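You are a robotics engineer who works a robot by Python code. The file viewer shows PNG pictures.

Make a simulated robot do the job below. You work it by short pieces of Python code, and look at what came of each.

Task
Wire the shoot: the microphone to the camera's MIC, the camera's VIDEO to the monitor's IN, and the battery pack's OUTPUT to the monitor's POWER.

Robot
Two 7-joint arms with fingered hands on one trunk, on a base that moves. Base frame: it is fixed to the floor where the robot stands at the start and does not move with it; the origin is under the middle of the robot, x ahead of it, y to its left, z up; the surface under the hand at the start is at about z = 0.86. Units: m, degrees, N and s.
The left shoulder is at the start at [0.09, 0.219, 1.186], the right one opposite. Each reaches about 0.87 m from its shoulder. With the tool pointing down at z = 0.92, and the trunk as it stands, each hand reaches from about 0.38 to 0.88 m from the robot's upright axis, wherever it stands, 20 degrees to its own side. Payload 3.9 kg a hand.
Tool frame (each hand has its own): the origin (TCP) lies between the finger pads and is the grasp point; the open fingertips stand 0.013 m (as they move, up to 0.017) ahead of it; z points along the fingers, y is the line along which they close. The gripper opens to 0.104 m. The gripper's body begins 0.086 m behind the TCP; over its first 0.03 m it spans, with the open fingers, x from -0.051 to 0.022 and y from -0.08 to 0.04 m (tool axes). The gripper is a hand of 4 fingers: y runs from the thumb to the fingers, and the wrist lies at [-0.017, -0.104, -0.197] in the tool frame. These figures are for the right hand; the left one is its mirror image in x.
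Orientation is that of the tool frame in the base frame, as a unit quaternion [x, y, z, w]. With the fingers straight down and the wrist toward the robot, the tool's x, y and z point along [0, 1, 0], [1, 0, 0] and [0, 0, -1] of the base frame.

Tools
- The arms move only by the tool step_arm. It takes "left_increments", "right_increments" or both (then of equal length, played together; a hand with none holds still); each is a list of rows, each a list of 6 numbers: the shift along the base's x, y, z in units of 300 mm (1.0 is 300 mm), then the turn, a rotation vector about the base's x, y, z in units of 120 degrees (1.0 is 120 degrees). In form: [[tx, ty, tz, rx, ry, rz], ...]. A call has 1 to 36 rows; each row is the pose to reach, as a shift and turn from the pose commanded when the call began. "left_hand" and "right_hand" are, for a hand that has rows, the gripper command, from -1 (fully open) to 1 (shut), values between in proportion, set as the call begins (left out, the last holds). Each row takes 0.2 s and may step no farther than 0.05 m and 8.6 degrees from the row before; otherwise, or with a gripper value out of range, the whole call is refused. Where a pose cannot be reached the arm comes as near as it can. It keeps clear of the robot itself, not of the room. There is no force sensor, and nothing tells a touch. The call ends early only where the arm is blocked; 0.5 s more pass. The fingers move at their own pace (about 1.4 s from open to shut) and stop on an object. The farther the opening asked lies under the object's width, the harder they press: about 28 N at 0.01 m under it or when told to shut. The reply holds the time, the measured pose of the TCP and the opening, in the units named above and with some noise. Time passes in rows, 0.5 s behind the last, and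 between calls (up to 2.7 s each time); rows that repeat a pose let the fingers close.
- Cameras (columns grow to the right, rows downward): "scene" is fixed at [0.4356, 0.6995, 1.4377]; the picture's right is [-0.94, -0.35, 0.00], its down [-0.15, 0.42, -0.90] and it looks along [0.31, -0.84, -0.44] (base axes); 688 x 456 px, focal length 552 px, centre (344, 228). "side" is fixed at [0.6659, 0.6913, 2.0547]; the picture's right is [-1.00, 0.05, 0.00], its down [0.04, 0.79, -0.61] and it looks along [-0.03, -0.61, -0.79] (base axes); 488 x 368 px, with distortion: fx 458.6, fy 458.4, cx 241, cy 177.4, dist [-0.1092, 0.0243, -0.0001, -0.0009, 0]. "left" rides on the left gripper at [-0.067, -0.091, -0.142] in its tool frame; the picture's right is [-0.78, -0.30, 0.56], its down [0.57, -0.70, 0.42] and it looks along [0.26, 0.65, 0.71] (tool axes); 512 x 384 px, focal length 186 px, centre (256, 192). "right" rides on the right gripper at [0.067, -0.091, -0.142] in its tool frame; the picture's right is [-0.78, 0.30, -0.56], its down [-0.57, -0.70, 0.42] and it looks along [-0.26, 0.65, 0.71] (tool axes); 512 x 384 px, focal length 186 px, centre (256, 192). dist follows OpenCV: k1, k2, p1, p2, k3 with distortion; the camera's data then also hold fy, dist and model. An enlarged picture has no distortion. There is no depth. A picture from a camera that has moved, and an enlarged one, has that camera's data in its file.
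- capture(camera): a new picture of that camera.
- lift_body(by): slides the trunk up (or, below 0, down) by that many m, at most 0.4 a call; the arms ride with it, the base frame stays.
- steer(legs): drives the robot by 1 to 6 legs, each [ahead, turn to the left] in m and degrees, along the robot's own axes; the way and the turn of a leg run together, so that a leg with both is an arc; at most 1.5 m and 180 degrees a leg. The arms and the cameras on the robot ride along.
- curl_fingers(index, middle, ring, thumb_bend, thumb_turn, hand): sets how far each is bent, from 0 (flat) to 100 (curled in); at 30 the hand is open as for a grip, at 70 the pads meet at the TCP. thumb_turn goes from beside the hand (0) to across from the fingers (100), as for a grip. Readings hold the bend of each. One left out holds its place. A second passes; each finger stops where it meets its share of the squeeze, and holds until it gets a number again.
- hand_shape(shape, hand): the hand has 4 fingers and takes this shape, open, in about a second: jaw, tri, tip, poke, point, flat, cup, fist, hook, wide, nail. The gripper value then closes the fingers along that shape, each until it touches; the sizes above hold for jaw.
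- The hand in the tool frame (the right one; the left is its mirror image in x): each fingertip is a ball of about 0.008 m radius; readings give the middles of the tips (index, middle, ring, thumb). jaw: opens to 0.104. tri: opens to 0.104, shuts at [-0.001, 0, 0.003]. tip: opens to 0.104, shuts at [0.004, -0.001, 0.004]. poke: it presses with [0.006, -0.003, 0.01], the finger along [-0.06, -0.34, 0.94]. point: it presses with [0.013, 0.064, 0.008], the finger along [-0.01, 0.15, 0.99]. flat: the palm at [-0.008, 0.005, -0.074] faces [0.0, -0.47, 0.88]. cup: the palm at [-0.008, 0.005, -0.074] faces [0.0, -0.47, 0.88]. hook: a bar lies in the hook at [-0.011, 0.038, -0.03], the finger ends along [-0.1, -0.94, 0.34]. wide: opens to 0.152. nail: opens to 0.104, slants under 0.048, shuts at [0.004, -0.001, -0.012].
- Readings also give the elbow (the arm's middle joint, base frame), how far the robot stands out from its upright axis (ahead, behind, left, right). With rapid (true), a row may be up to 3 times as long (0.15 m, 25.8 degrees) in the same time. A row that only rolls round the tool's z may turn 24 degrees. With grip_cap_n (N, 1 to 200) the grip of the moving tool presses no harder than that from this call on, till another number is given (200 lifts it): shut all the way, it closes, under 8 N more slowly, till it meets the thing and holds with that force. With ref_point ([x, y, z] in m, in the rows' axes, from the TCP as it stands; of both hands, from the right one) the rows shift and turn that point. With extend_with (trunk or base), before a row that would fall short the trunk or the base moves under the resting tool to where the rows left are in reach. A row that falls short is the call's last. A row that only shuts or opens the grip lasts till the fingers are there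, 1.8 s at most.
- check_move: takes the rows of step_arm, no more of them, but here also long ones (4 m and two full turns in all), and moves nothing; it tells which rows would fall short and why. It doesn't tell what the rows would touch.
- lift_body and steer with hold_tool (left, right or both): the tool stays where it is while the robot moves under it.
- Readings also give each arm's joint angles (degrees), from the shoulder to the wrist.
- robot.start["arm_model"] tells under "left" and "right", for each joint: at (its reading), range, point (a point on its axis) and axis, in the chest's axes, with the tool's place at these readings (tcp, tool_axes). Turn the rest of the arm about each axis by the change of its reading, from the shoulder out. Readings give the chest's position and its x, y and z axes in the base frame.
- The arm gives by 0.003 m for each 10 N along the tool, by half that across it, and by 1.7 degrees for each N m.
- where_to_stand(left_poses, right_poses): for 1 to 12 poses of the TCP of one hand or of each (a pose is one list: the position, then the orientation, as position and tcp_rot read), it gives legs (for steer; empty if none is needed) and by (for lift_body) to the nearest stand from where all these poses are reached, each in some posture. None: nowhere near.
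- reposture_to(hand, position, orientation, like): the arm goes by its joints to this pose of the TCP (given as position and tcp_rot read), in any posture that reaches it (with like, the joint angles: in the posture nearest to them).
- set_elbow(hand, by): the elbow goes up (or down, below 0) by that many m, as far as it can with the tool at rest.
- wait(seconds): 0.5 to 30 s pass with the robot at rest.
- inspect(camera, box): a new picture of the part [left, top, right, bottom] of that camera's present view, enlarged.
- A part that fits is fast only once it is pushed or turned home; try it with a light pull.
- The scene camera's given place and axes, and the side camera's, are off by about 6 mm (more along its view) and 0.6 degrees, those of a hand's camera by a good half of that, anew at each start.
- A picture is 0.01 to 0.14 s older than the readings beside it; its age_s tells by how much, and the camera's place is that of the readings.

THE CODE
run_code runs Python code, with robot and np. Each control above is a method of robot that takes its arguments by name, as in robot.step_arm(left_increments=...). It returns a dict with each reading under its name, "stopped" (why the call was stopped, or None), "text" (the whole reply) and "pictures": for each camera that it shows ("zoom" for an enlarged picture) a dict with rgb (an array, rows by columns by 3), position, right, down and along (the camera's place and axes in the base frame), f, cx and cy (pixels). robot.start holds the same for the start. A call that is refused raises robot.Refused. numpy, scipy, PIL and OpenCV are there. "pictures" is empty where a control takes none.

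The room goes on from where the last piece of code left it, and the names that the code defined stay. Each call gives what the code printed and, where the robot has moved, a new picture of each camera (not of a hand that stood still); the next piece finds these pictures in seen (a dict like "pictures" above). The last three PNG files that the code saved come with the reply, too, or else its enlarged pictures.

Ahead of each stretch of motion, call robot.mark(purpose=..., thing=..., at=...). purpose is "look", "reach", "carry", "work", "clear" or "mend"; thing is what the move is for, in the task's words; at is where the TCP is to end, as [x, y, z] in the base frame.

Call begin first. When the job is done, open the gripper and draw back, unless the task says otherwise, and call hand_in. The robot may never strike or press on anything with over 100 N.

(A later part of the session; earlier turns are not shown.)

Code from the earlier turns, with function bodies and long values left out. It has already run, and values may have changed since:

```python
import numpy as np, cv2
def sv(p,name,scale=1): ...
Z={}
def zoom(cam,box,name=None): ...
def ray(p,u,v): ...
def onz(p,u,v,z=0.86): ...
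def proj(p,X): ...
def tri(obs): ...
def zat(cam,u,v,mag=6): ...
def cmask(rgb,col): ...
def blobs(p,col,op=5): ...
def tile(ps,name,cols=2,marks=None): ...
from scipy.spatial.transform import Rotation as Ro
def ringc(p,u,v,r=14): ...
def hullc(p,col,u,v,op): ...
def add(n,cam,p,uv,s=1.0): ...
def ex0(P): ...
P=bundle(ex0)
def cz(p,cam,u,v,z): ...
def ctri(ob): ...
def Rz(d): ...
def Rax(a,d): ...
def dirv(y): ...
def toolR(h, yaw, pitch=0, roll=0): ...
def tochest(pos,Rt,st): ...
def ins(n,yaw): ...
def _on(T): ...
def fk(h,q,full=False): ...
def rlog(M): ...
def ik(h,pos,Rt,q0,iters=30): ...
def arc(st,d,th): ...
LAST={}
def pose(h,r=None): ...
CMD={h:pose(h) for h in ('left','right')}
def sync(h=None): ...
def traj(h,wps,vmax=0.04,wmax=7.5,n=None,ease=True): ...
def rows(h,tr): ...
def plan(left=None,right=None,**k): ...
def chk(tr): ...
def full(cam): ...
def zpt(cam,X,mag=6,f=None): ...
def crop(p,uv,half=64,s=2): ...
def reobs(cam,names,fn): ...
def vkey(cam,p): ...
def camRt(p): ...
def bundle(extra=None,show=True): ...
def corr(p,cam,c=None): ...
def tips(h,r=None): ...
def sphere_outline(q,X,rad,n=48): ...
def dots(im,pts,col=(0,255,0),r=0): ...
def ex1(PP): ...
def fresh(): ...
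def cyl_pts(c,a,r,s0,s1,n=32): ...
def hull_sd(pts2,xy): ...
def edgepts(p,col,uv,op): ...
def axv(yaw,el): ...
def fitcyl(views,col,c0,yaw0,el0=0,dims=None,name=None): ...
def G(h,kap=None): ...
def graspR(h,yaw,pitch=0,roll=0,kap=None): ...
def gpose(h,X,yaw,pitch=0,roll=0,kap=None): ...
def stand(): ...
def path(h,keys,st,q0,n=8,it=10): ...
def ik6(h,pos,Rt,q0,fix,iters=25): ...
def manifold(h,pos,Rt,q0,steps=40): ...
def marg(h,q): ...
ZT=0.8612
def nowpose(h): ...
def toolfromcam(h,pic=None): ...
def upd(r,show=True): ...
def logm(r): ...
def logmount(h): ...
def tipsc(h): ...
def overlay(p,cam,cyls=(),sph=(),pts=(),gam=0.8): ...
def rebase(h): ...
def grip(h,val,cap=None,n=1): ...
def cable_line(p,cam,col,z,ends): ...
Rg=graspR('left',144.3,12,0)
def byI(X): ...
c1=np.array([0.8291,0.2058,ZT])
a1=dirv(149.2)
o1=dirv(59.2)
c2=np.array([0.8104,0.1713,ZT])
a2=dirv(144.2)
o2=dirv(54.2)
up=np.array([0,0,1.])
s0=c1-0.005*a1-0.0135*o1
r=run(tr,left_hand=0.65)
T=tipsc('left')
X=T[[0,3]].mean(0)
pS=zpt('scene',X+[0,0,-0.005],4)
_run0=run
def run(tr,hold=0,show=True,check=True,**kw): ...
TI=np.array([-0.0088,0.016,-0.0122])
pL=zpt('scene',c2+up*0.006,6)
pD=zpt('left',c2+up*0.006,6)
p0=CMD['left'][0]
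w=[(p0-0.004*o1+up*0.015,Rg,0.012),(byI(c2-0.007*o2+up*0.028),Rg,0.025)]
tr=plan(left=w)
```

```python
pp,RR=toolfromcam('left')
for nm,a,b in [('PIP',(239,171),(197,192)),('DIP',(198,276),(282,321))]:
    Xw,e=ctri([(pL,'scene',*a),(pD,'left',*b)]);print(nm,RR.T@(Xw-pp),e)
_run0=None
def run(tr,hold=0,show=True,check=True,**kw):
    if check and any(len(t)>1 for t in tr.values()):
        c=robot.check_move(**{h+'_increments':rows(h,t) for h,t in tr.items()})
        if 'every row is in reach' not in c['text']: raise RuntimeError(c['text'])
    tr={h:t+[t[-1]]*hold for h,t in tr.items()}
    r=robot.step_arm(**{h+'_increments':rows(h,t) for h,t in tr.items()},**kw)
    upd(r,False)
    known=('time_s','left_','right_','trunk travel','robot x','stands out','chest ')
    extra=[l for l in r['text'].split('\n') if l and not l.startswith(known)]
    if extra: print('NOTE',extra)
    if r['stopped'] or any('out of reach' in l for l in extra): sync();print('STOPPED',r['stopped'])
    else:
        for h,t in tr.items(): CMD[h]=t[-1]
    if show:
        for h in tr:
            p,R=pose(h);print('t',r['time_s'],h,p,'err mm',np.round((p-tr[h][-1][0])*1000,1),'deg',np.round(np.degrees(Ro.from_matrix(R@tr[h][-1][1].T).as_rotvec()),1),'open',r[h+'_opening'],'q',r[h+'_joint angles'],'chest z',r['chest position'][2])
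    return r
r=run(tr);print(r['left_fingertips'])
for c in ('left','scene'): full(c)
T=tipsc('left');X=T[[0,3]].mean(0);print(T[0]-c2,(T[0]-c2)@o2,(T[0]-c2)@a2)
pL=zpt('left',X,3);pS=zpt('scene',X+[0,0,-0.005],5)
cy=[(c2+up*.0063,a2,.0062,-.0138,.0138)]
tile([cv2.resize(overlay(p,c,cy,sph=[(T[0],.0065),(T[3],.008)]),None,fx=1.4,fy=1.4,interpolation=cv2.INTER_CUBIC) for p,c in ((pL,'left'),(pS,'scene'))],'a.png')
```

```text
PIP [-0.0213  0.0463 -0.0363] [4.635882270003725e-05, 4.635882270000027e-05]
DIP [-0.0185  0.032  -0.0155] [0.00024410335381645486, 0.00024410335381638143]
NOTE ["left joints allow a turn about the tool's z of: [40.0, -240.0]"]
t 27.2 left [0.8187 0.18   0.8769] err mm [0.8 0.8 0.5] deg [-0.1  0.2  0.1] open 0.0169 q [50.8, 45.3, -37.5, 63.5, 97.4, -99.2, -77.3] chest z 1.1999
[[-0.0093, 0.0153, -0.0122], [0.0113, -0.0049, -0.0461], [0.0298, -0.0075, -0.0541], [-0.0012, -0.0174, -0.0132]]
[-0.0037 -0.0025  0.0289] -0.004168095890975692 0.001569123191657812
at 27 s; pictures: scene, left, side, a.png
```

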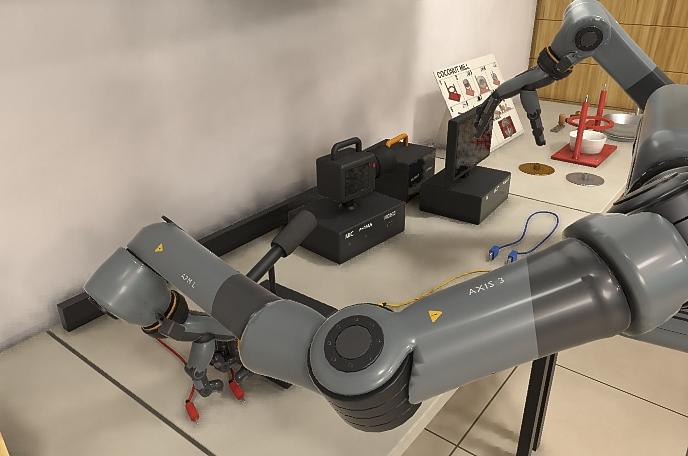

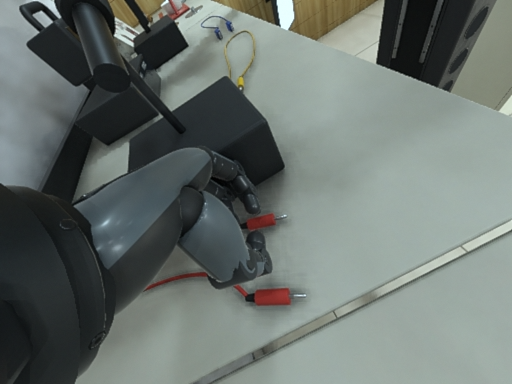

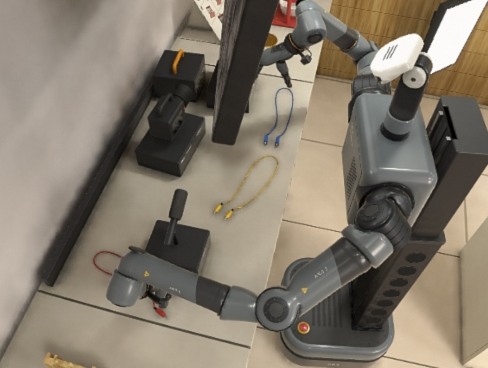

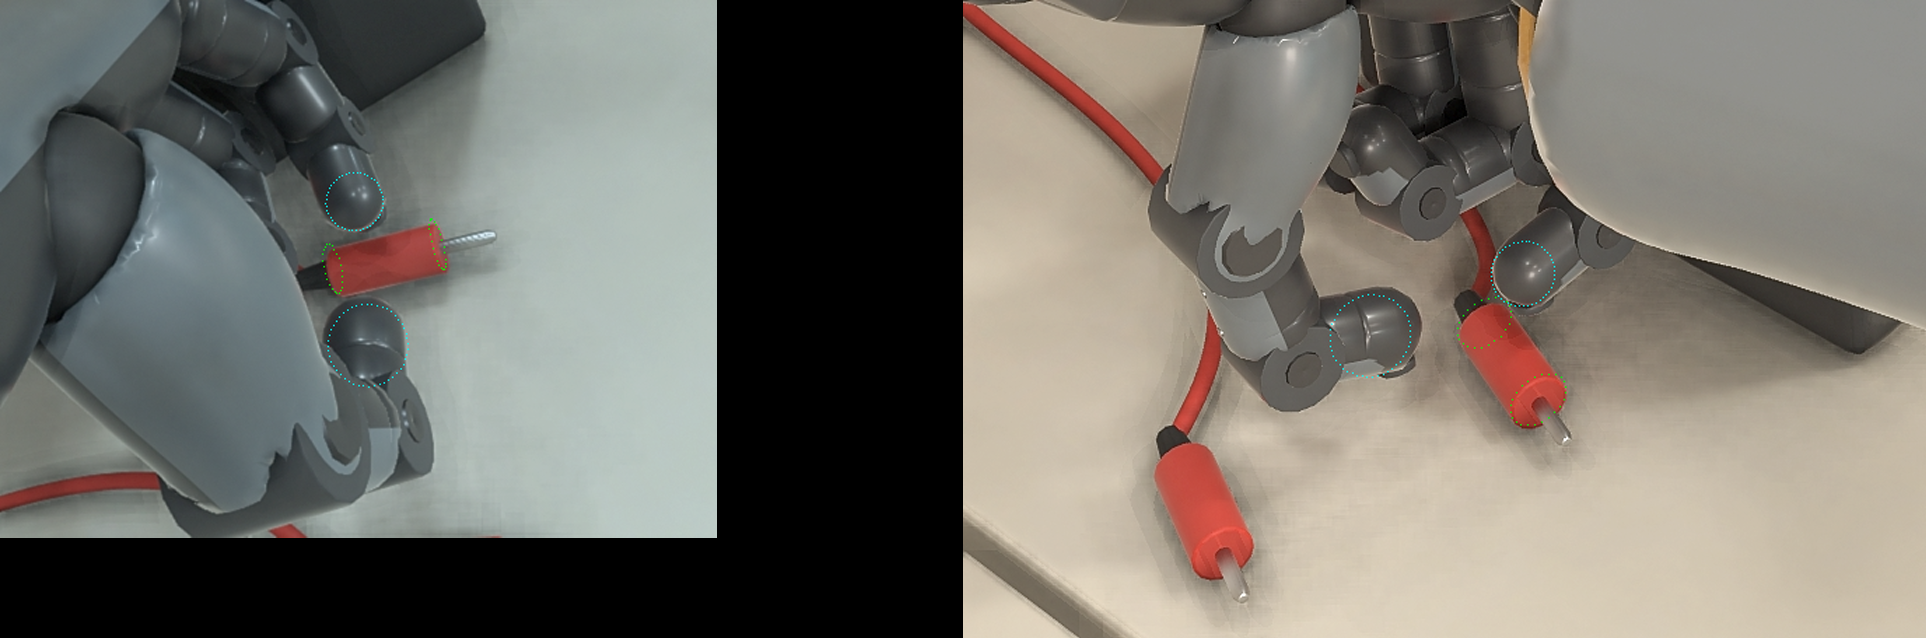

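```python
rebase('left')
TI=np.array([-0.009,0.0157,-0.0122]);TT=np.array([-0.0012,-0.0172,-0.0132])
def bytips(cen,o,lat,zthumb,R):
    X=cen+o*lat;p=X-R@TI;p[2]=ZT+zthumb-(R@TT)[2];return p
R10=graspR('left',144.3,12,10);R5=graspR('left',144.3,12,5)
cc=c2-0.001*a2
w=[(bytips(cc,o2,-0.0125,0.022,R10),R10,0.01),(bytips(cc,o2,-0.0128,0.0112,R10),R10,0.006),(bytips(cc,o2,-0.0075,0.0110,R5),R5,0.004),(bytips(cc,o2,-0.002,0.0105,Rg),Rg,0.004),(bytips(cc,o2,-0.003,0.0088,Rg),Rg,0.003)]
robot.mark(purpose='reach',thing='red plug for the microphone OUT',at=list(map(float,w[-1][0])))
tr=plan(left=w,ease=False,wmax=5)
r=run(tr);print(r['left_fingertips'])
def look(h,cams,X,mags,cy=(),fx=1.4,name='a.png',tipsph=True):
    T=tipsc(h);ps=[]
    for c,m in zip(cams,mags): full(c);ps.append(zpt(c,X,m))
    tile([cv2.resize(overlay(p,c,cy,sph=[(T[0],.0065),(T[3],.008)] if tipsph else []),None,fx=fx,fy=fx,interpolation=cv2.INTER_CUBIC) for p,c in zip(ps,cams)],name)
    return list(zip(cams,ps))
T=tipsc('left');print(T[[0,3]])
V=look('left',['left','scene'],T[[0,3]].mean(0),[5,6])
```

```text
NOTE ["left joints allow a turn about the tool's z of: [30.0, -170.0]"]
t 29.1 left [0.819  0.1796 0.8555] err mm [-2.1 -1.9 -0.4] deg [-0.9  0.1 -0.3] open 0.0204 q [50.7, 43.1, -37.7, 59.4, 96.2, -98.4, -80.6] chest z 1.2012
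[[-0.0091, 0.0173, -0.0118], [0.0113, -0.0049, -0.0461], [0.0298, -0.0075, -0.0541], [-0.0012, -0.0178, -0.0131]]
[[0.8085 0.1655 0.8691]
 [0.8284 0.1955 0.8706]]
at 29 s; pictures: scene, left, side, a.png
```

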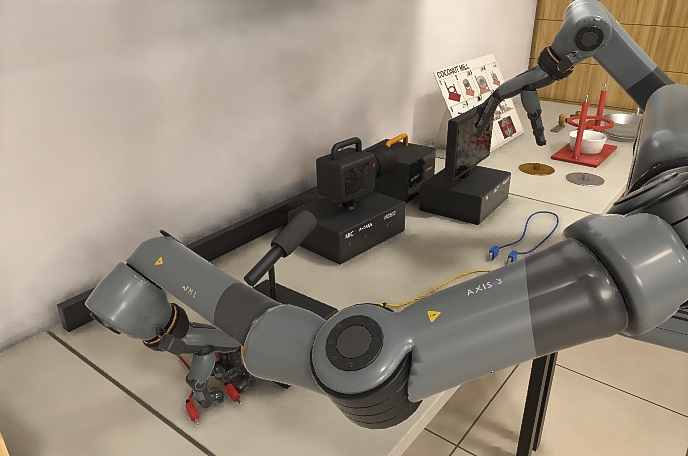

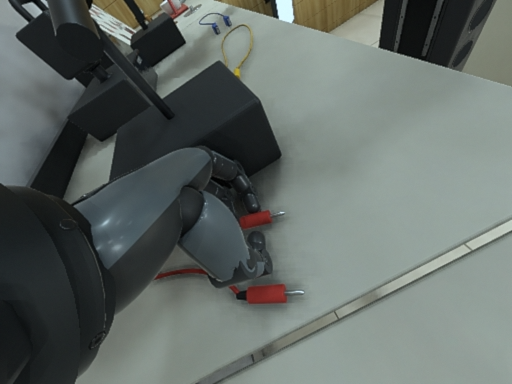

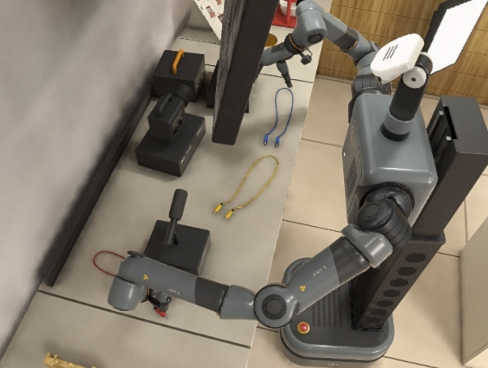

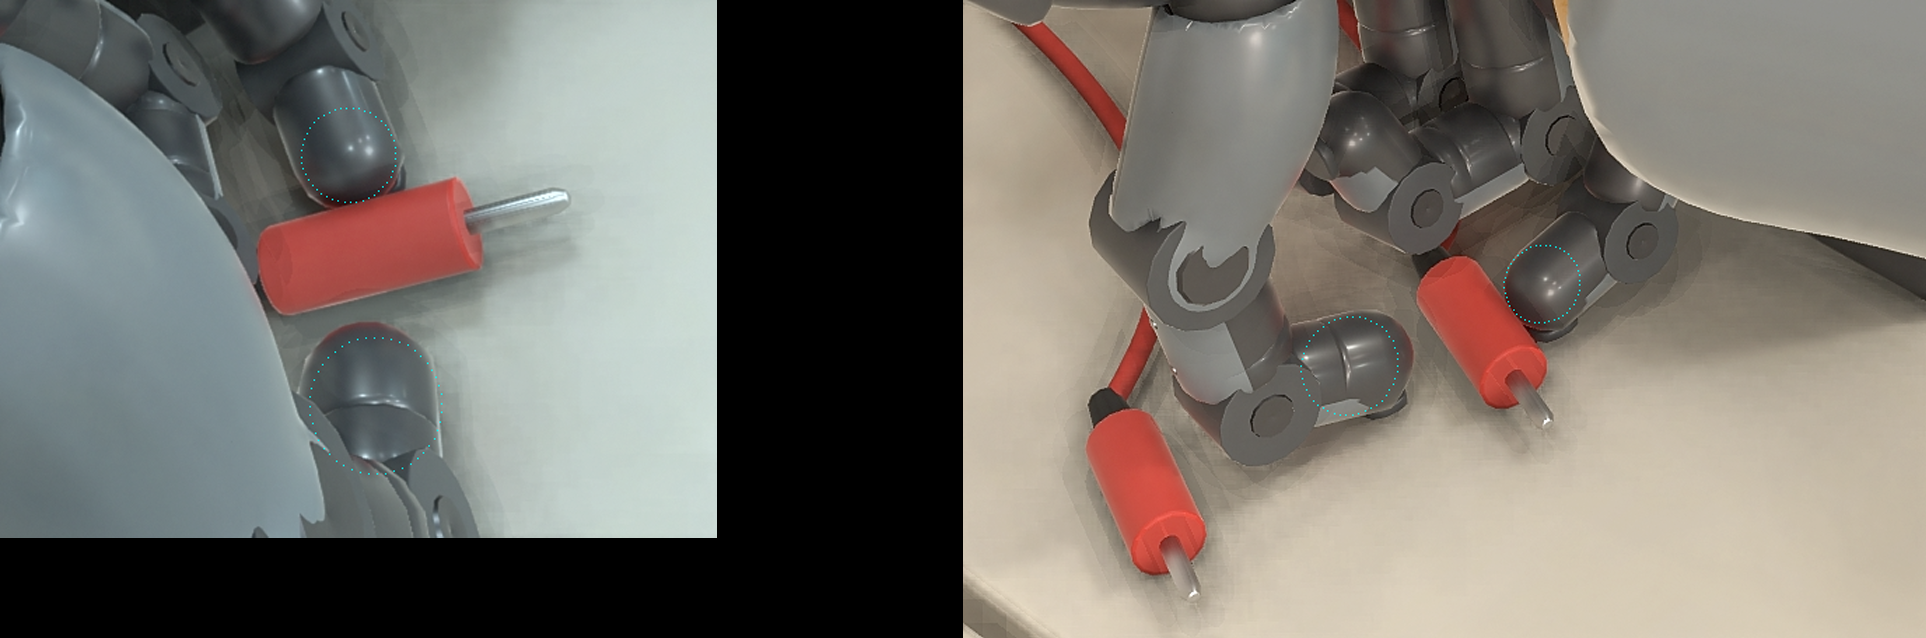

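```python
c,a,_,_=fitcyl(V,'r',T[[0,3]].mean(0),144,dims=(.0061,.01375))
print('tips rel. plug (along, lateral, up)',[((t-c)@a,(t-c)@o2,(t-c)[2]) for t in T[[0,3]]])
print(LAST['chest position'],LAST['chest axes'])
```

```text
[0.8154 0.1754 0.8647] yaw 144.4 el -0.0 r 6.10 hl 13.75 med res 0.54
tips rel. plug (along, lateral, up) [(np.float64(-0.00017925909803832228), np.float64(-0.012018080439268579), np.float64(0.004386136258216378)), (np.float64(0.0011443783940961313), np.float64(0.023925060938211385), np.float64(0.0058123583700223636))]
[0.2089, -0.0124, 1.2012] [[0.9915, -0.1301, 0.0002], [0.1301, 0.9915, -0.0006], [-0.0001, 0.0006, 1.0]]
at 29 s; pictures: none, as the robot has not moved
```

```python
r=grip('left',1,5)
T=tipsc('left');print(T[[0,3]])
V=look('left',['left','scene'],T[[0,3]].mean(0),[6,6])
```

```text
NOTE ["left joints allow a turn about the tool's z of: [30.0, -170.0]"]
t 30.3 left [0.8202 0.1796 0.8551] err mm [-0.9 -1.9 -0.8] deg [-0.1 -0.1 -0.2] open 0.0096 q [50.4, 43.2, -38.0, 60.4, 95.7, -97.9, -80.0] chest z 1.1999
[[-0.0077, 0.01, -0.012], [0.0114, -0.0031, -0.0471], [0.0303, -0.0074, -0.0556], [-0.001, -0.0145, -0.0144]] [75.0, 94.0, 96.0, 50.0, 100.0]
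[[0.8109 0.1706 0.8665]
 [0.8261 0.191  0.8689]]
at 30 s; pictures: scene, left, side, a.png
```

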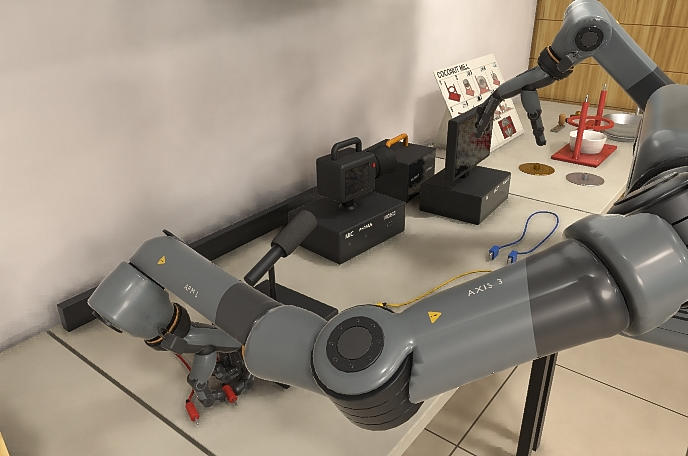

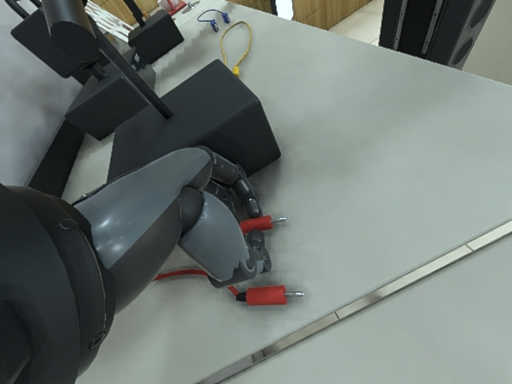

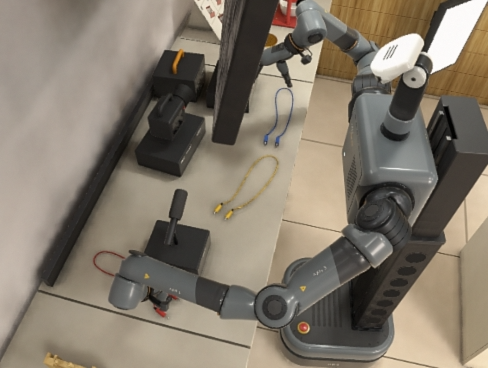

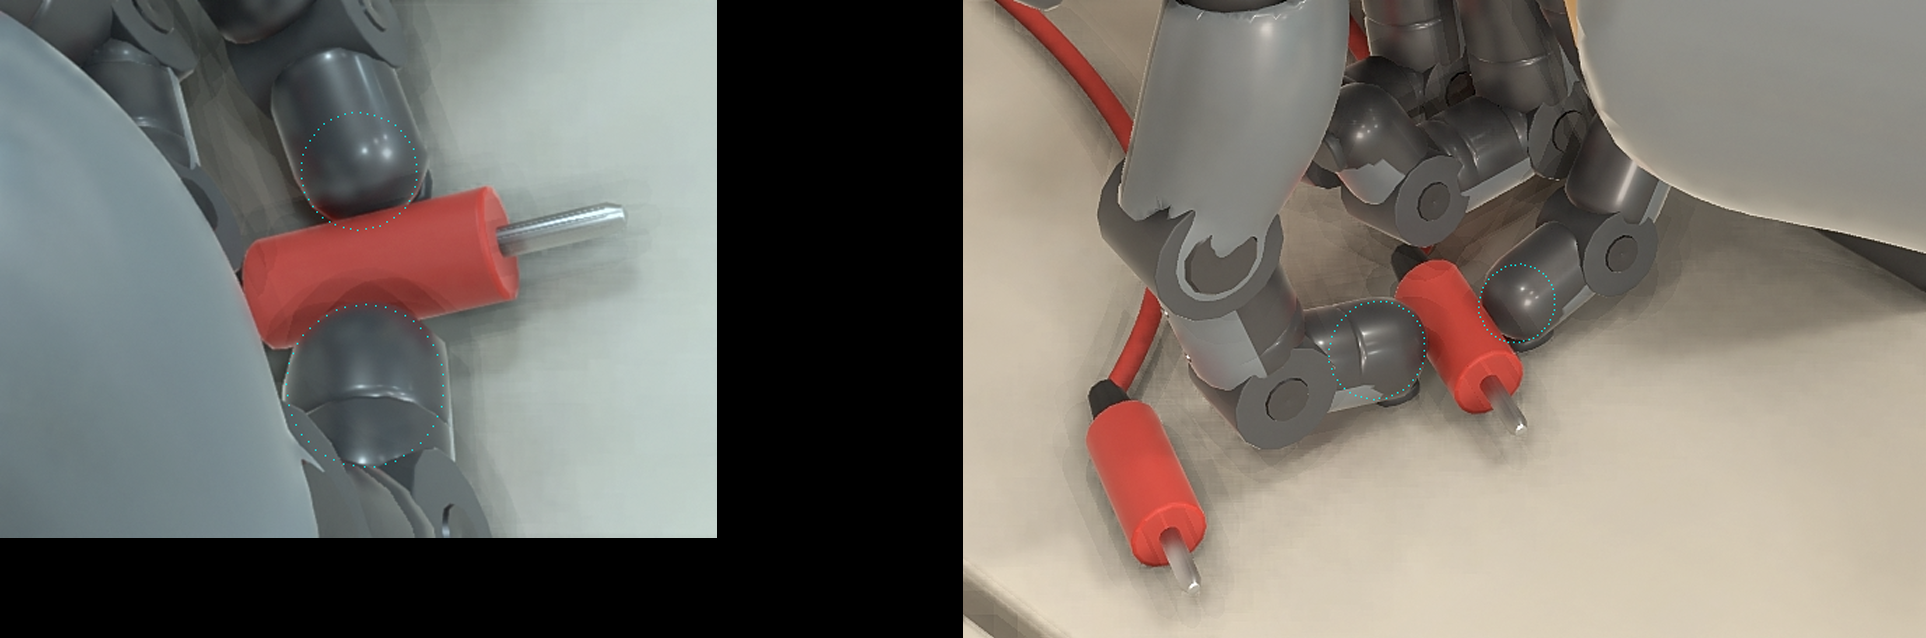

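```python
robot.mark(purpose='carry',thing='red plug to the microphone OUT',at=[0.69,0.092,0.90])
pg,Rg=CMD['left']
tr=plan(left=[(pg+up*0.016,Rg,0.008),(pg+up*0.04+[-0.012,0.008,0],Rg,0.012)],ease=False)
r=run(tr);print(r['left_fingertips'])
T=tipsc('left')
V=look('left',['left','scene'],T[[0,3]].mean(0),[6,6])
c,a,_,_=fitcyl(V,'r',T[[0,3]].mean(0),144,dims=(.0061,.01375))
print('tips rel. plug (along, lateral, up)',[np.round([(t-c)@a,(t-c)@o2,(t-c)[2]],4) for t in T[[0,3]]])
```

```text
NOTE ["left joints allow a turn about the tool's z of: [100.0, -230.0]"]
t 31.8 left [0.8082 0.1878 0.8958] err mm [-0.9 -1.7 -0.1] deg [-0.2  0.  -0. ] open 0.0068 q [48.8, 49.0, -35.9, 69.8, 99.3, -99.9, -74.8] chest z 1.203
[[-0.0083, 0.0095, -0.0124], [0.0111, -0.002, -0.0556], [0.0299, -0.0046, -0.0627], [0.0003, -0.0141, -0.0131]]
[0.8061 0.1887 0.9049] yaw 137.1 el 6.2 r 6.10 hl 13.75 med res 1.15
tips rel. plug (along, lateral, up) [array([-0.0002, -0.0106,  0.0037]), array([0.0009, 0.0145, 0.004 ])]
at 32 s; pictures: scene, left, side, a.png
```

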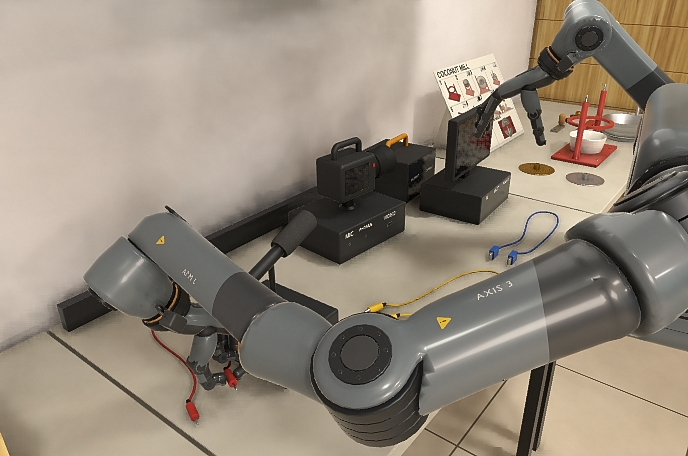

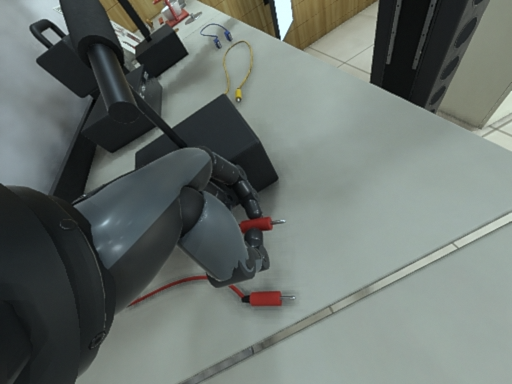

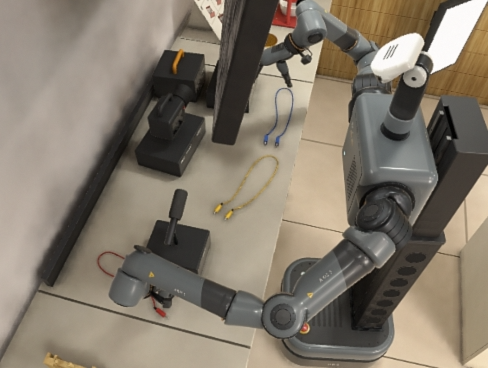

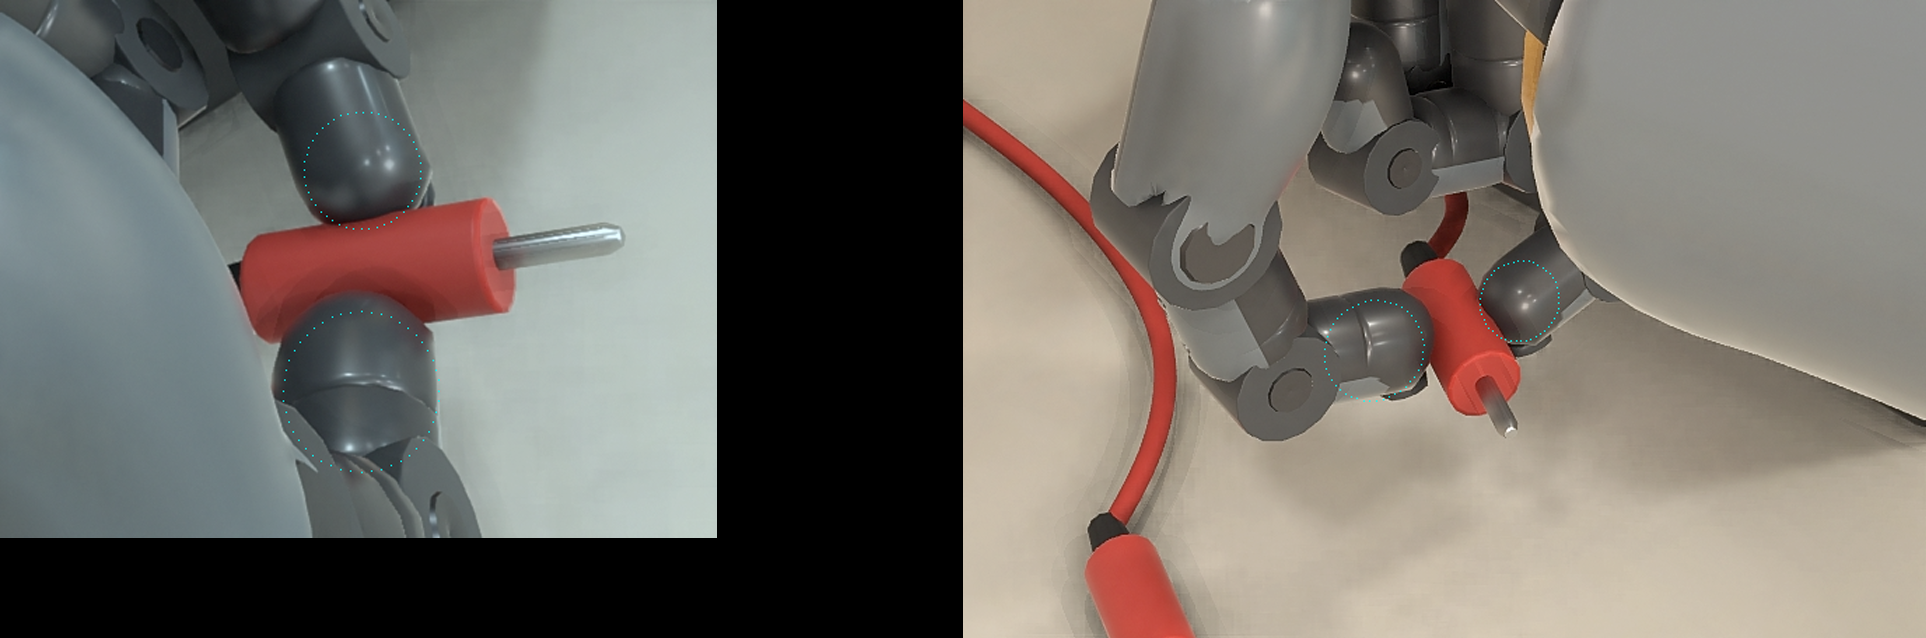

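```python
def setheld(h,c,a):
    p,R=toolfromcam(h);HELD[h]=(R.T@(c-p),R.T@a)
HELD={}
setheld('left',c,a);print(HELD)
def heldframe(h):
    ct,at=HELD[h];d=np.array([0,0,1.])-at*at[2];d/=np.linalg.norm(d)
    return np.stack([at,np.cross(d,at),d],1)   # forward, right, down (tool axes)
def plugpose(h,X,yaw,el=0,roll=0):
    a=axv(yaw,el);d=-up+a*a[2];d/=np.linalg.norm(d)
    Wf=Rax(a,roll)@np.stack([a,np.cross(d,a),d],1);R=Wf@heldframe(h).T
    return np.array(X,float)-R@HELD[h][0],R
YAW={'OUT':-16.2,'MIC':-23.3,'VID':-23.3,'IN':-14.4,'POW':-14.4,'BOUT':-14.3}
nO=dirv(YAW['OUT'])
w=[plugpose('left',[0.77,0.212,0.925],-192,3,0),plugpose('left',[0.715,0.212,0.93],-150,0,-8),plugpose('left',[0.665,0.185,0.928],-105,0,-25),plugpose('left',[0.648,0.135,0.92],-58,0,-45),plugpose('left',P['OUT']-nO*0.05+up*0.003,-16.2,0,-55)]
rebase('right');pr,Rr=CMD['right']
tr=plan(left=w,right=[(pr,Rz(16)@Rr)],wmax=8)
chk(tr)
```

```text
{'left': (array([-0.004 , -0.0003, -0.0089]), array([-0.9184, -0.3844,  0.0938]))}
29 rows: left hand would fall short: row 26, 27, 28, 29 (row 26: joint 6, 7 at its end (1 is at the shoulder); short by 0.003 m and 45.0 degrees; another posture of the arm reaches the last pose; with extend_with the robot looks for a place from which the rows are in reach)
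left fingertips at the last pose, as now bent (base frame): [[0.677, 0.102, 0.897], [0.668, 0.13, 0.935], [0.651, 0.134, 0.947], [0.675, 0.089, 0.918]]
right fingertips at the last pose, as now bent (base frame): [[0.568, -0.37, 1.117], [0.57, -0.393, 1.116], [0.571, -0.416, 1.12], [0.449, -0.388, 1.12]]
at 32 s; pictures: scene, side
```

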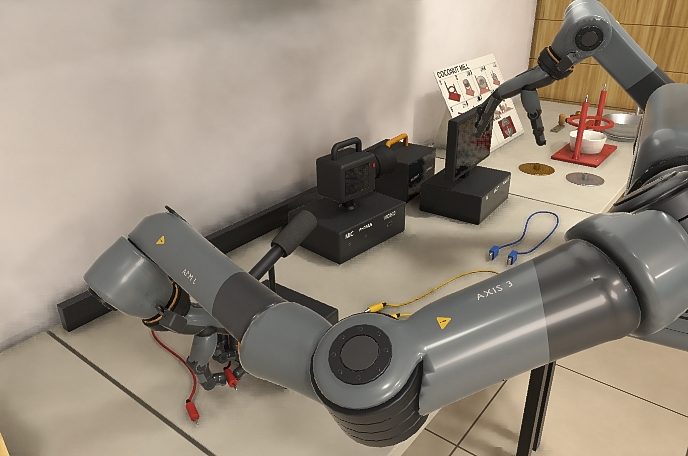

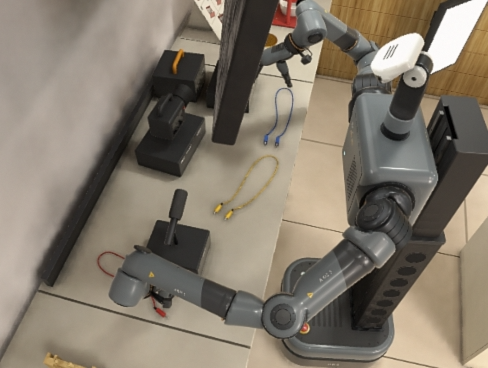

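```python
def follow(h,tr,q0=None,st=None,it=8):
    st=st or stand();q=np.array(q0 if q0 is not None else LAST[h+'_joint angles'],float);out=[]
    for p,R in tr:
        q,e,m=ik(h,*tochest(p,R,st),q,it);out.append((q.copy(),e,m))
    return out
f=follow('left',tr['left'])
for i in range(10,len(f),2):print(i+1,np.round(f[i][0]).astype(int),round(f[i][1],3),round(f[i][2]))
M=manifold('left',*tochest(*w[-1],stand()),f[-1][0])
for q in M[::3]:
    if marg('left',q)>-5: print(np.round(q).astype(int),round(marg('left',q)))
```

```text
11 [ 19  95 -36 132  71 -51  31] 0.0 12
13 [ 20  92 -35 136  65 -64  50] 0.0 8
15 [ 23  85 -37 137  63 -79  67] 0.0 7
17 [ 29  81 -41 135  67 -89  81] 0.0 9
19 [ 35  79 -46 133  76 -92  95] 0.0 11
21 [ 42  78 -51 130  85 -92 109] 0.0 14
23 [ 47  78 -56 127  93 -89 121] 0.0 17
25 [ 48  80 -58 126  98 -82 133] 0.0 18
27 [ 47  80 -59 125 101 -75 144] 0.0 19
29 [ 48  80 -61 124 102 -71 150] 0.0 20
[ 125   56 -148  116  158  -36  116] -1
[ 119   65 -141  119  142  -39  127] 6
[ 110   73 -130  121  129  -44  137] 17
[  98   79 -116  123  119  -51  142] 21
[  83   82 -100  124  113  -57  146] 20
[ 68  83 -83 124 108 -62 148] 20
[ 53  81 -66 124 104 -69 150] 20
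[ 39  77 -50 124  99 -76 151] 20
[ 27  68 -35 123  92 -86 152] 20
[ 18  56 -23 123  84 -98 152] 17
[  13   42  -15  122   74 -110  149] 5
at 32 s; pictures: none, as the robot has not moved
```

```python
def ck(tr):
    t=robot.check_move(**{h+'_increments':rows(h,t) for h,t in tr.items()})['text']
    return t.split('\n')[0][:170]
pre=P['OUT']-nO*0.05+up*0.003
for rl in [(0,-15,-40,-55,-55),(-5,-25,-50,-60,-55),(0,-8,-25,-50,-60),(0,-20,-55,-70,-55),(-10,-35,-60,-65,-58)]:
  for dz,dx in ((0,0),(0.0,0.025)):
    w=[plugpose('left',[0.77,0.212,0.925+dz],-192,3,rl[0]),plugpose('left',[0.715+dx,0.212,0.93+dz],-150,0,rl[1]),plugpose('left',[0.665+dx,0.185,0.928+dz],-105,0,rl[2]),plugpose('left',[0.648+dx,0.135,0.92+dz],-58,0,rl[3]),plugpose('left',pre,-16.2,0,rl[4])]
    tr=plan(left=w,wmax=8);print(rl,dz,dx,len(tr['left']),ck(tr))
```

```text
(0, -15, -40, -55, -55) 0 0 29 left hand would fall short: row 26, 27, 28, 29 (row 26: joint 7 at its end (1 is at the shoulder); short by 0.002 m and 47.0 degrees; another posture of the arm reaches t
(0, -15, -40, -55, -55) 0.0 0.025 29 left hand would fall short: row 26, 27, 28, 29 (row 26: joint 6, 7 at its end (1 is at the shoulder); short by 0.004 m and 49.0 degrees; another posture of the arm reache
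(-5, -25, -50, -60, -55) 0 0 29 left hand would fall short: row 26, 27, 28, 29 (row 26: joint 7 at its end (1 is at the shoulder); short by 0.002 m and 48.0 degrees; another posture of the arm reaches t
(-5, -25, -50, -60, -55) 0.0 0.025 29 left hand would fall short: row 26, 27, 28, 29 (row 26: joint 6, 7 at its end (1 is at the shoulder); short by 0.003 m and 49.0 degrees; another posture of the arm reache
(0, -8, -25, -50, -60) 0 0 29 left hand would fall short: row 26, 27, 28, 29 (row 26: joint 7 at its end (1 is at the shoulder); short by 0.004 m and 49.0 degrees; another posture of the arm reaches t
(0, -8, -25, -50, -60) 0.0 0.025 29 left hand would fall short: row 26, 27, 28, 29 (row 26: joint 7 at its end (1 is at the shoulder); short by 0.001 m and 49.0 degrees; another posture of the arm reaches t
(0, -20, -55, -70, -55) 0 0 30 left hand would fall short: row 26, 27, 28, 29, 30 (row 26: joint 6, 7 at its end (1 is at the shoulder); short by 0.002 m and 55.0 degrees; another posture of the arm re
(0, -20, -55, -70, -55) 0.0 0.025 30 left hand would fall short: row 26, 27, 28, 29, 30 (row 26: joint 6, 7 at its end (1 is at the shoulder); short by 0.002 m and 56.0 degrees; another posture of the arm re
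(-10, -35, -60, -65, -58) 0 0 30 left hand would fall short: row 27, 28, 29, 30 (row 27: joint 7 at its end (1 is at the shoulder); short by 0.002 m and 49.0 degrees; another posture of the arm reaches t
(-10, -35, -60, -65, -58) 0.0 0.025 30 left hand would fall short: row 27, 28, 29, 30 (row 27: joint 7 at its end (1 is at the shoulder); short by 0.001 m and 50.0 degrees; another posture of the arm reaches t
at 32 s; pictures: scene, side
```

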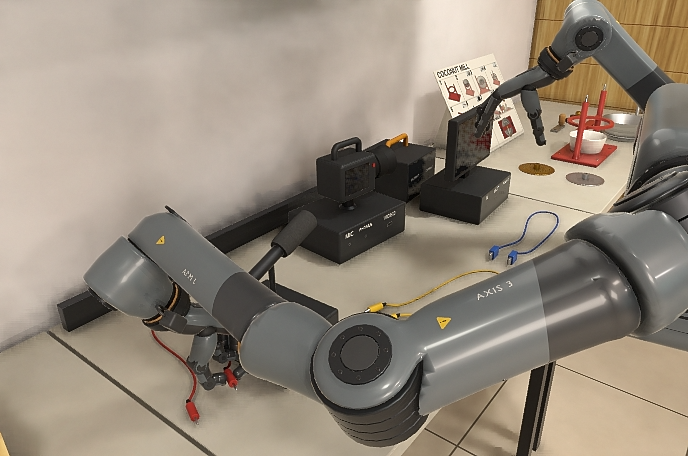

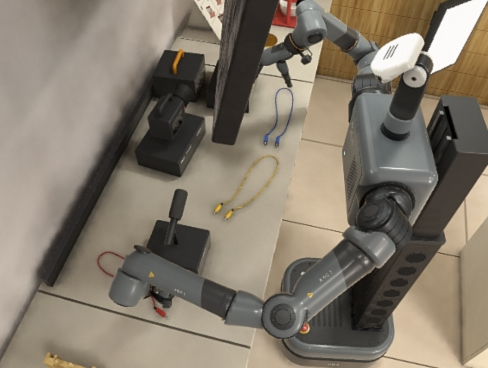

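```python
def rows(h,tr):
    p0,R0=CMD[h];out=[];prev=np.zeros(3)
    for p,R in tr:
        v=Ro.from_matrix(R@R0.T).as_rotvec();n=np.linalg.norm(v)
        if n>1e-6:
            v2=v*(1-2*np.pi/n)
            if np.linalg.norm(v2-prev)<np.linalg.norm(v-prev): v=v2
        prev=v;out.append(list(map(float,np.r_[(p-p0)/0.3,np.degrees(v)/120])))
    return out
w=[plugpose('left',[0.77,0.212,0.925],-192,3,0),plugpose('left',[0.72,0.212,0.93],-150,0,-12),plugpose('left',[0.675,0.185,0.928],-105,0,-32),plugpose('left',[0.655,0.135,0.92],-58,0,-50),plugpose('left',pre,-16.2,0,-55)]
tr=plan(left=w,right=[(pr,Rz(16)@Rr)],wmax=7.5)
print(len(tr['left']),ck(tr))
rw=np.array(rows('left',tr['left']));print(np.linalg.norm(np.diff(rw[:,3:],axis=0),axis=1)*120)
```

```text
31 every row is in reach
[7.2927 7.2927 7.2927 7.2195 7.3017 7.3019 7.3022 7.3025 7.3029 7.2138
 7.4033 7.4085 7.4146 7.4216 7.4296 7.4389 7.4751 7.7207 7.7534 7.791
 7.8345 7.8849 7.9436 8.0182 8.2925 8.4047 8.5362 8.6909 6.1907 3.1325]
at 32 s; pictures: scene, side
```

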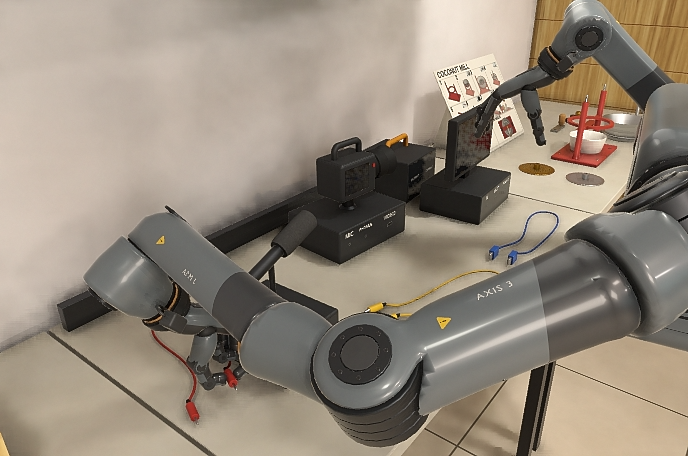

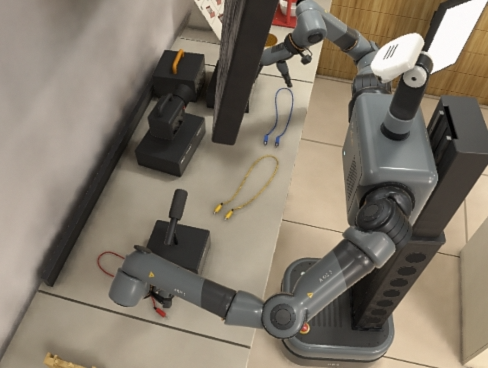

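```python
tr=plan(left=w,right=[(pr,Rz(16)@Rr)],wmax=7.2)
robot.mark(purpose='carry',thing='red plug to the microphone OUT',at=list(map(float,w[-1][0])))
r=run(tr);print(r['left_fingertips'],r['left_elbow'])
def heldnow(h):
    p,R=toolfromcam(h);return p+R@HELD[h][0],R@HELD[h][1]
c,a=heldnow('left')
V=look('left',['left','right','scene','side'],c+a*0.02,[4,6,6,6],cy=[(c,a,.0061,-.0138,.0138)],fx=1.2,tipsph=False)
```

```text
NOTE ["left joints allow a turn about the tool's z of: [360.0, -70.0]", "right joints allow a turn about the tool's z of: [350.0, 0.0]"]
t 38.6 left [0.6697 0.0873 0.8995] err mm [-1.3 -1.4 -0.7] deg [-0.1 -0.1 -0.1] open 0.0059 q [27.4, 69.4, -36.4, 124.0, 92.4, -84.5, 152.5] chest z 1.203
t 38.6 right [ 0.5093 -0.3851  1.1191] err mm [ 0.4 -0.1 -1.9] deg [0.  0.  0.1] open 0.1036 q [-22.7, 64.2, 56.1, 133.0, -92.2, 92.5, -171.6] chest z 1.203
[[-0.0079, 0.0085, -0.012], [0.0111, -0.002, -0.0556], [0.0299, -0.0046, -0.0627], [0.0003, -0.0141, -0.0131]] [0.4569, 0.4368, 1.1167]
at 39 s; pictures: scene, right, left, side, a.png
```

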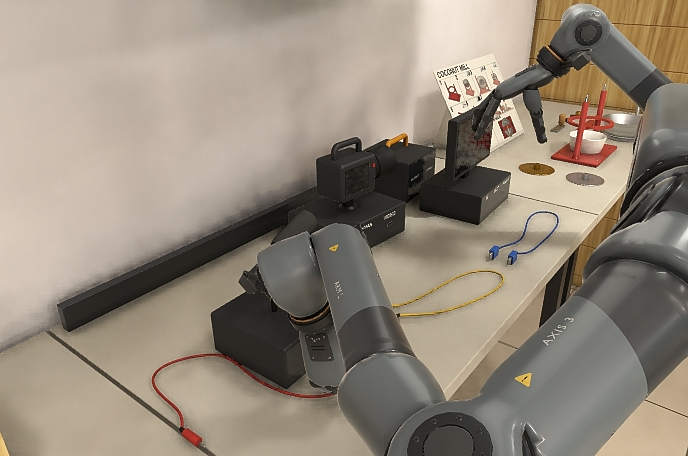

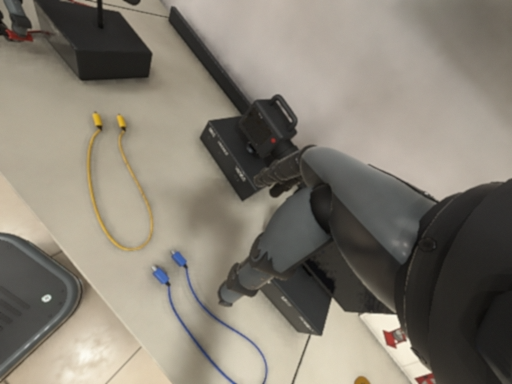

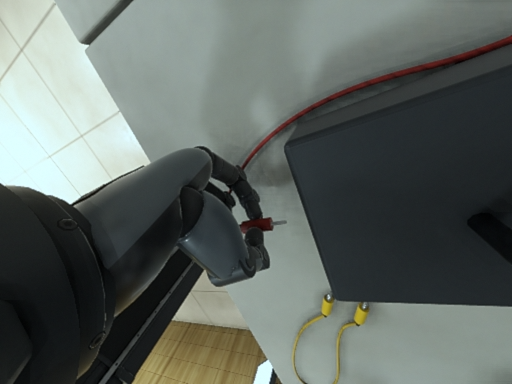

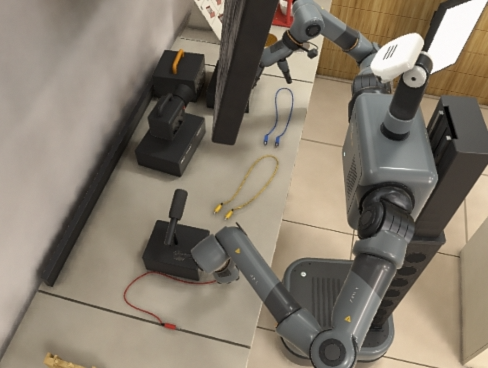

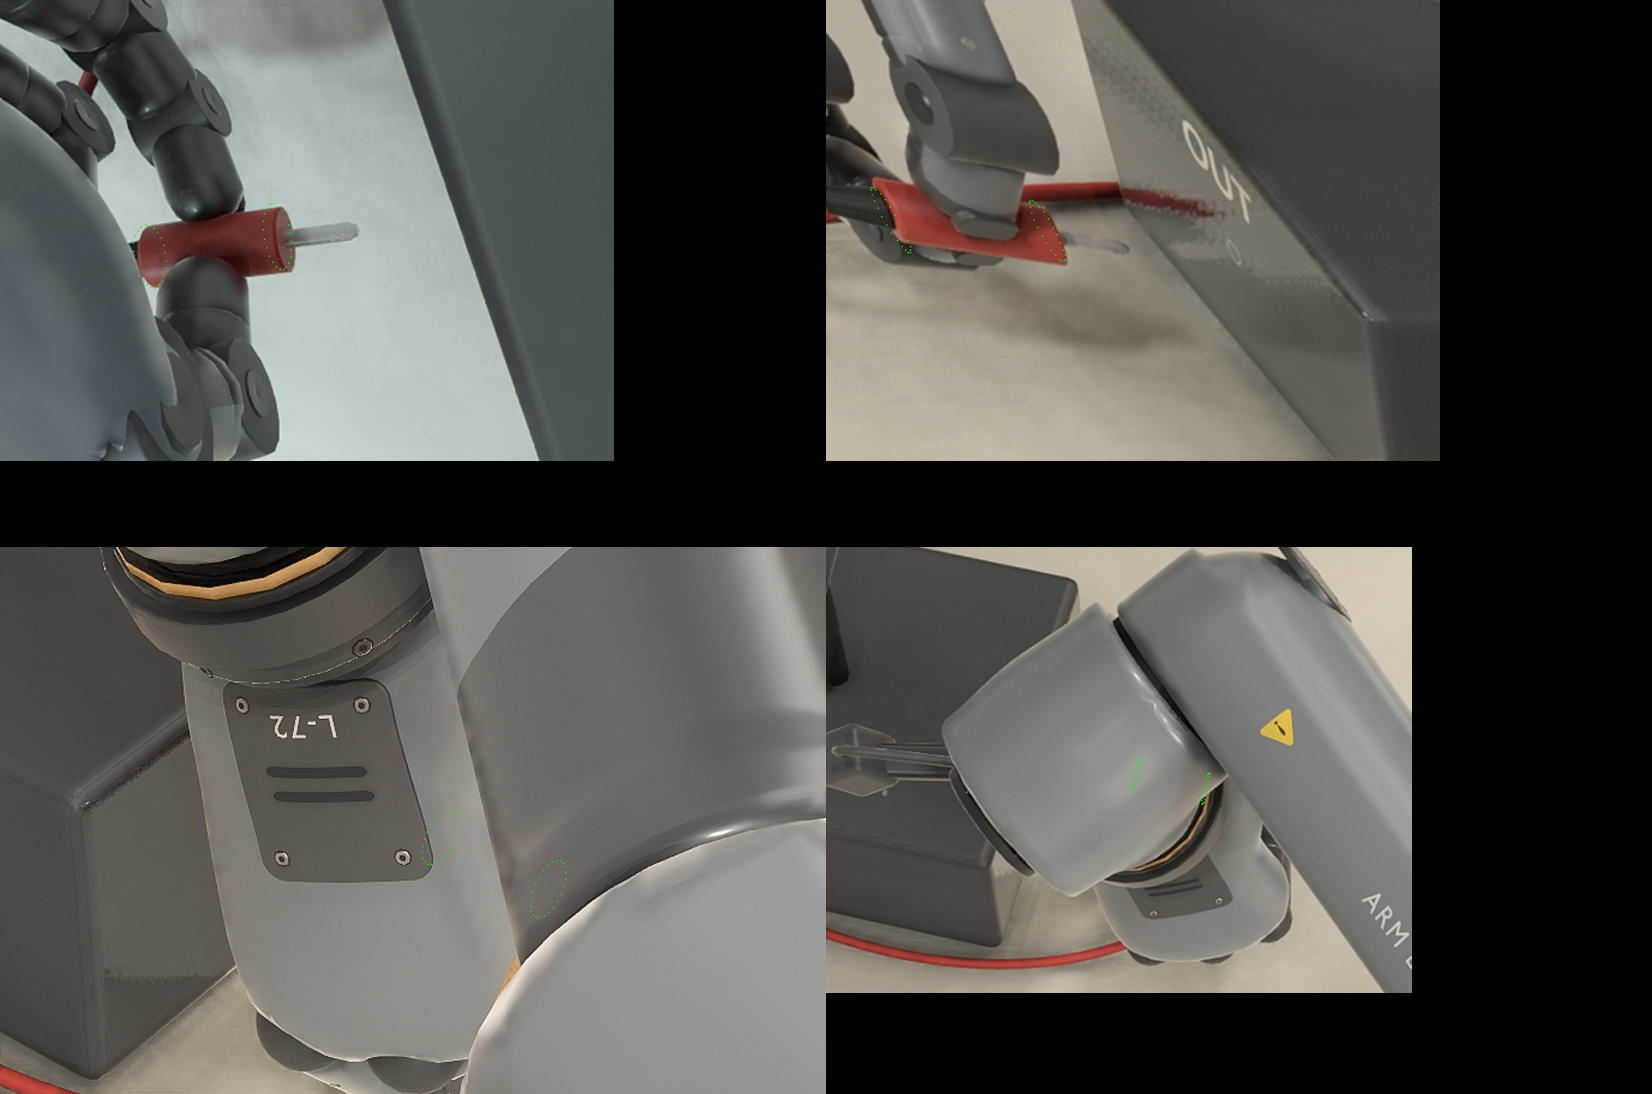

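```python
pL=zpt('left',c+a*0.01,6);pR=zpt('right',c+a*0.022,6)
c,a,_,_=fitcyl([('left',pL),('right',pR)],'r',c,-16,dims=(.0061,.01375))
def big(p,cam,X,s=3,size=700,gam=0.7,cyls=(),pts=(),rings=(),grid=True):
    q=corr(p,cam);uv=proj(q,X);h=size/2
    im=cv2.warpAffine(np.asarray(p['rgb']).astype(np.uint8),np.array([[s,0,h-uv[0]*s],[0,s,h-uv[1]*s]]),(size,size),flags=cv2.INTER_CUBIC)
    im=np.clip((im/255.)**gam*255,0,255).astype(np.uint8)
    f=lambda Y:(proj(q,Y)-uv)*s+h
    for cc,aa,r,s0,s1 in cyls: dots(im,f(cyl_pts(cc,aa,r,s0,s1,20)),r=1)
    for Y in pts: dots(im,[f(Y)],(255,0,255),2)
    for Y,n,r in rings: dots(im,f(cyl_pts(Y,n,r,0,0,16)),(0,255,255),1)
    return im,(lambda x,y:((x-h)/s+uv[0],(y-h)/s+uv[1]))
cy=[(c,a,.0061,-.0138,.0138),(c,a,.00175,.0138,.026)]
i1,f1=big(pL,'left',c+a*0.012,2.5,cyls=cy,pts=[c+a*.028])
i2,f2=big(pR,'right',c+a*0.022,2.5,cyls=cy,pts=[c+a*.028],rings=[(P['OUT'],nO,.0031)])
tile([i1,i2],'a.png')
print('tip - socket (n, left, up)',[(c+a*.028-P['OUT'])@v for v in (nO,np.cross(up,nO),up)])
```

```text
[0.6736 0.0921 0.9061] yaw -2.0 el -16.3 r 6.10 hl 13.75 med res 8.27
tip - socket (n, left, up) [np.float64(-0.02534562281506121), np.float64(0.002282041224923714), np.float64(-0.003117762255308021)]
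at 39 s; pictures: a.png
```

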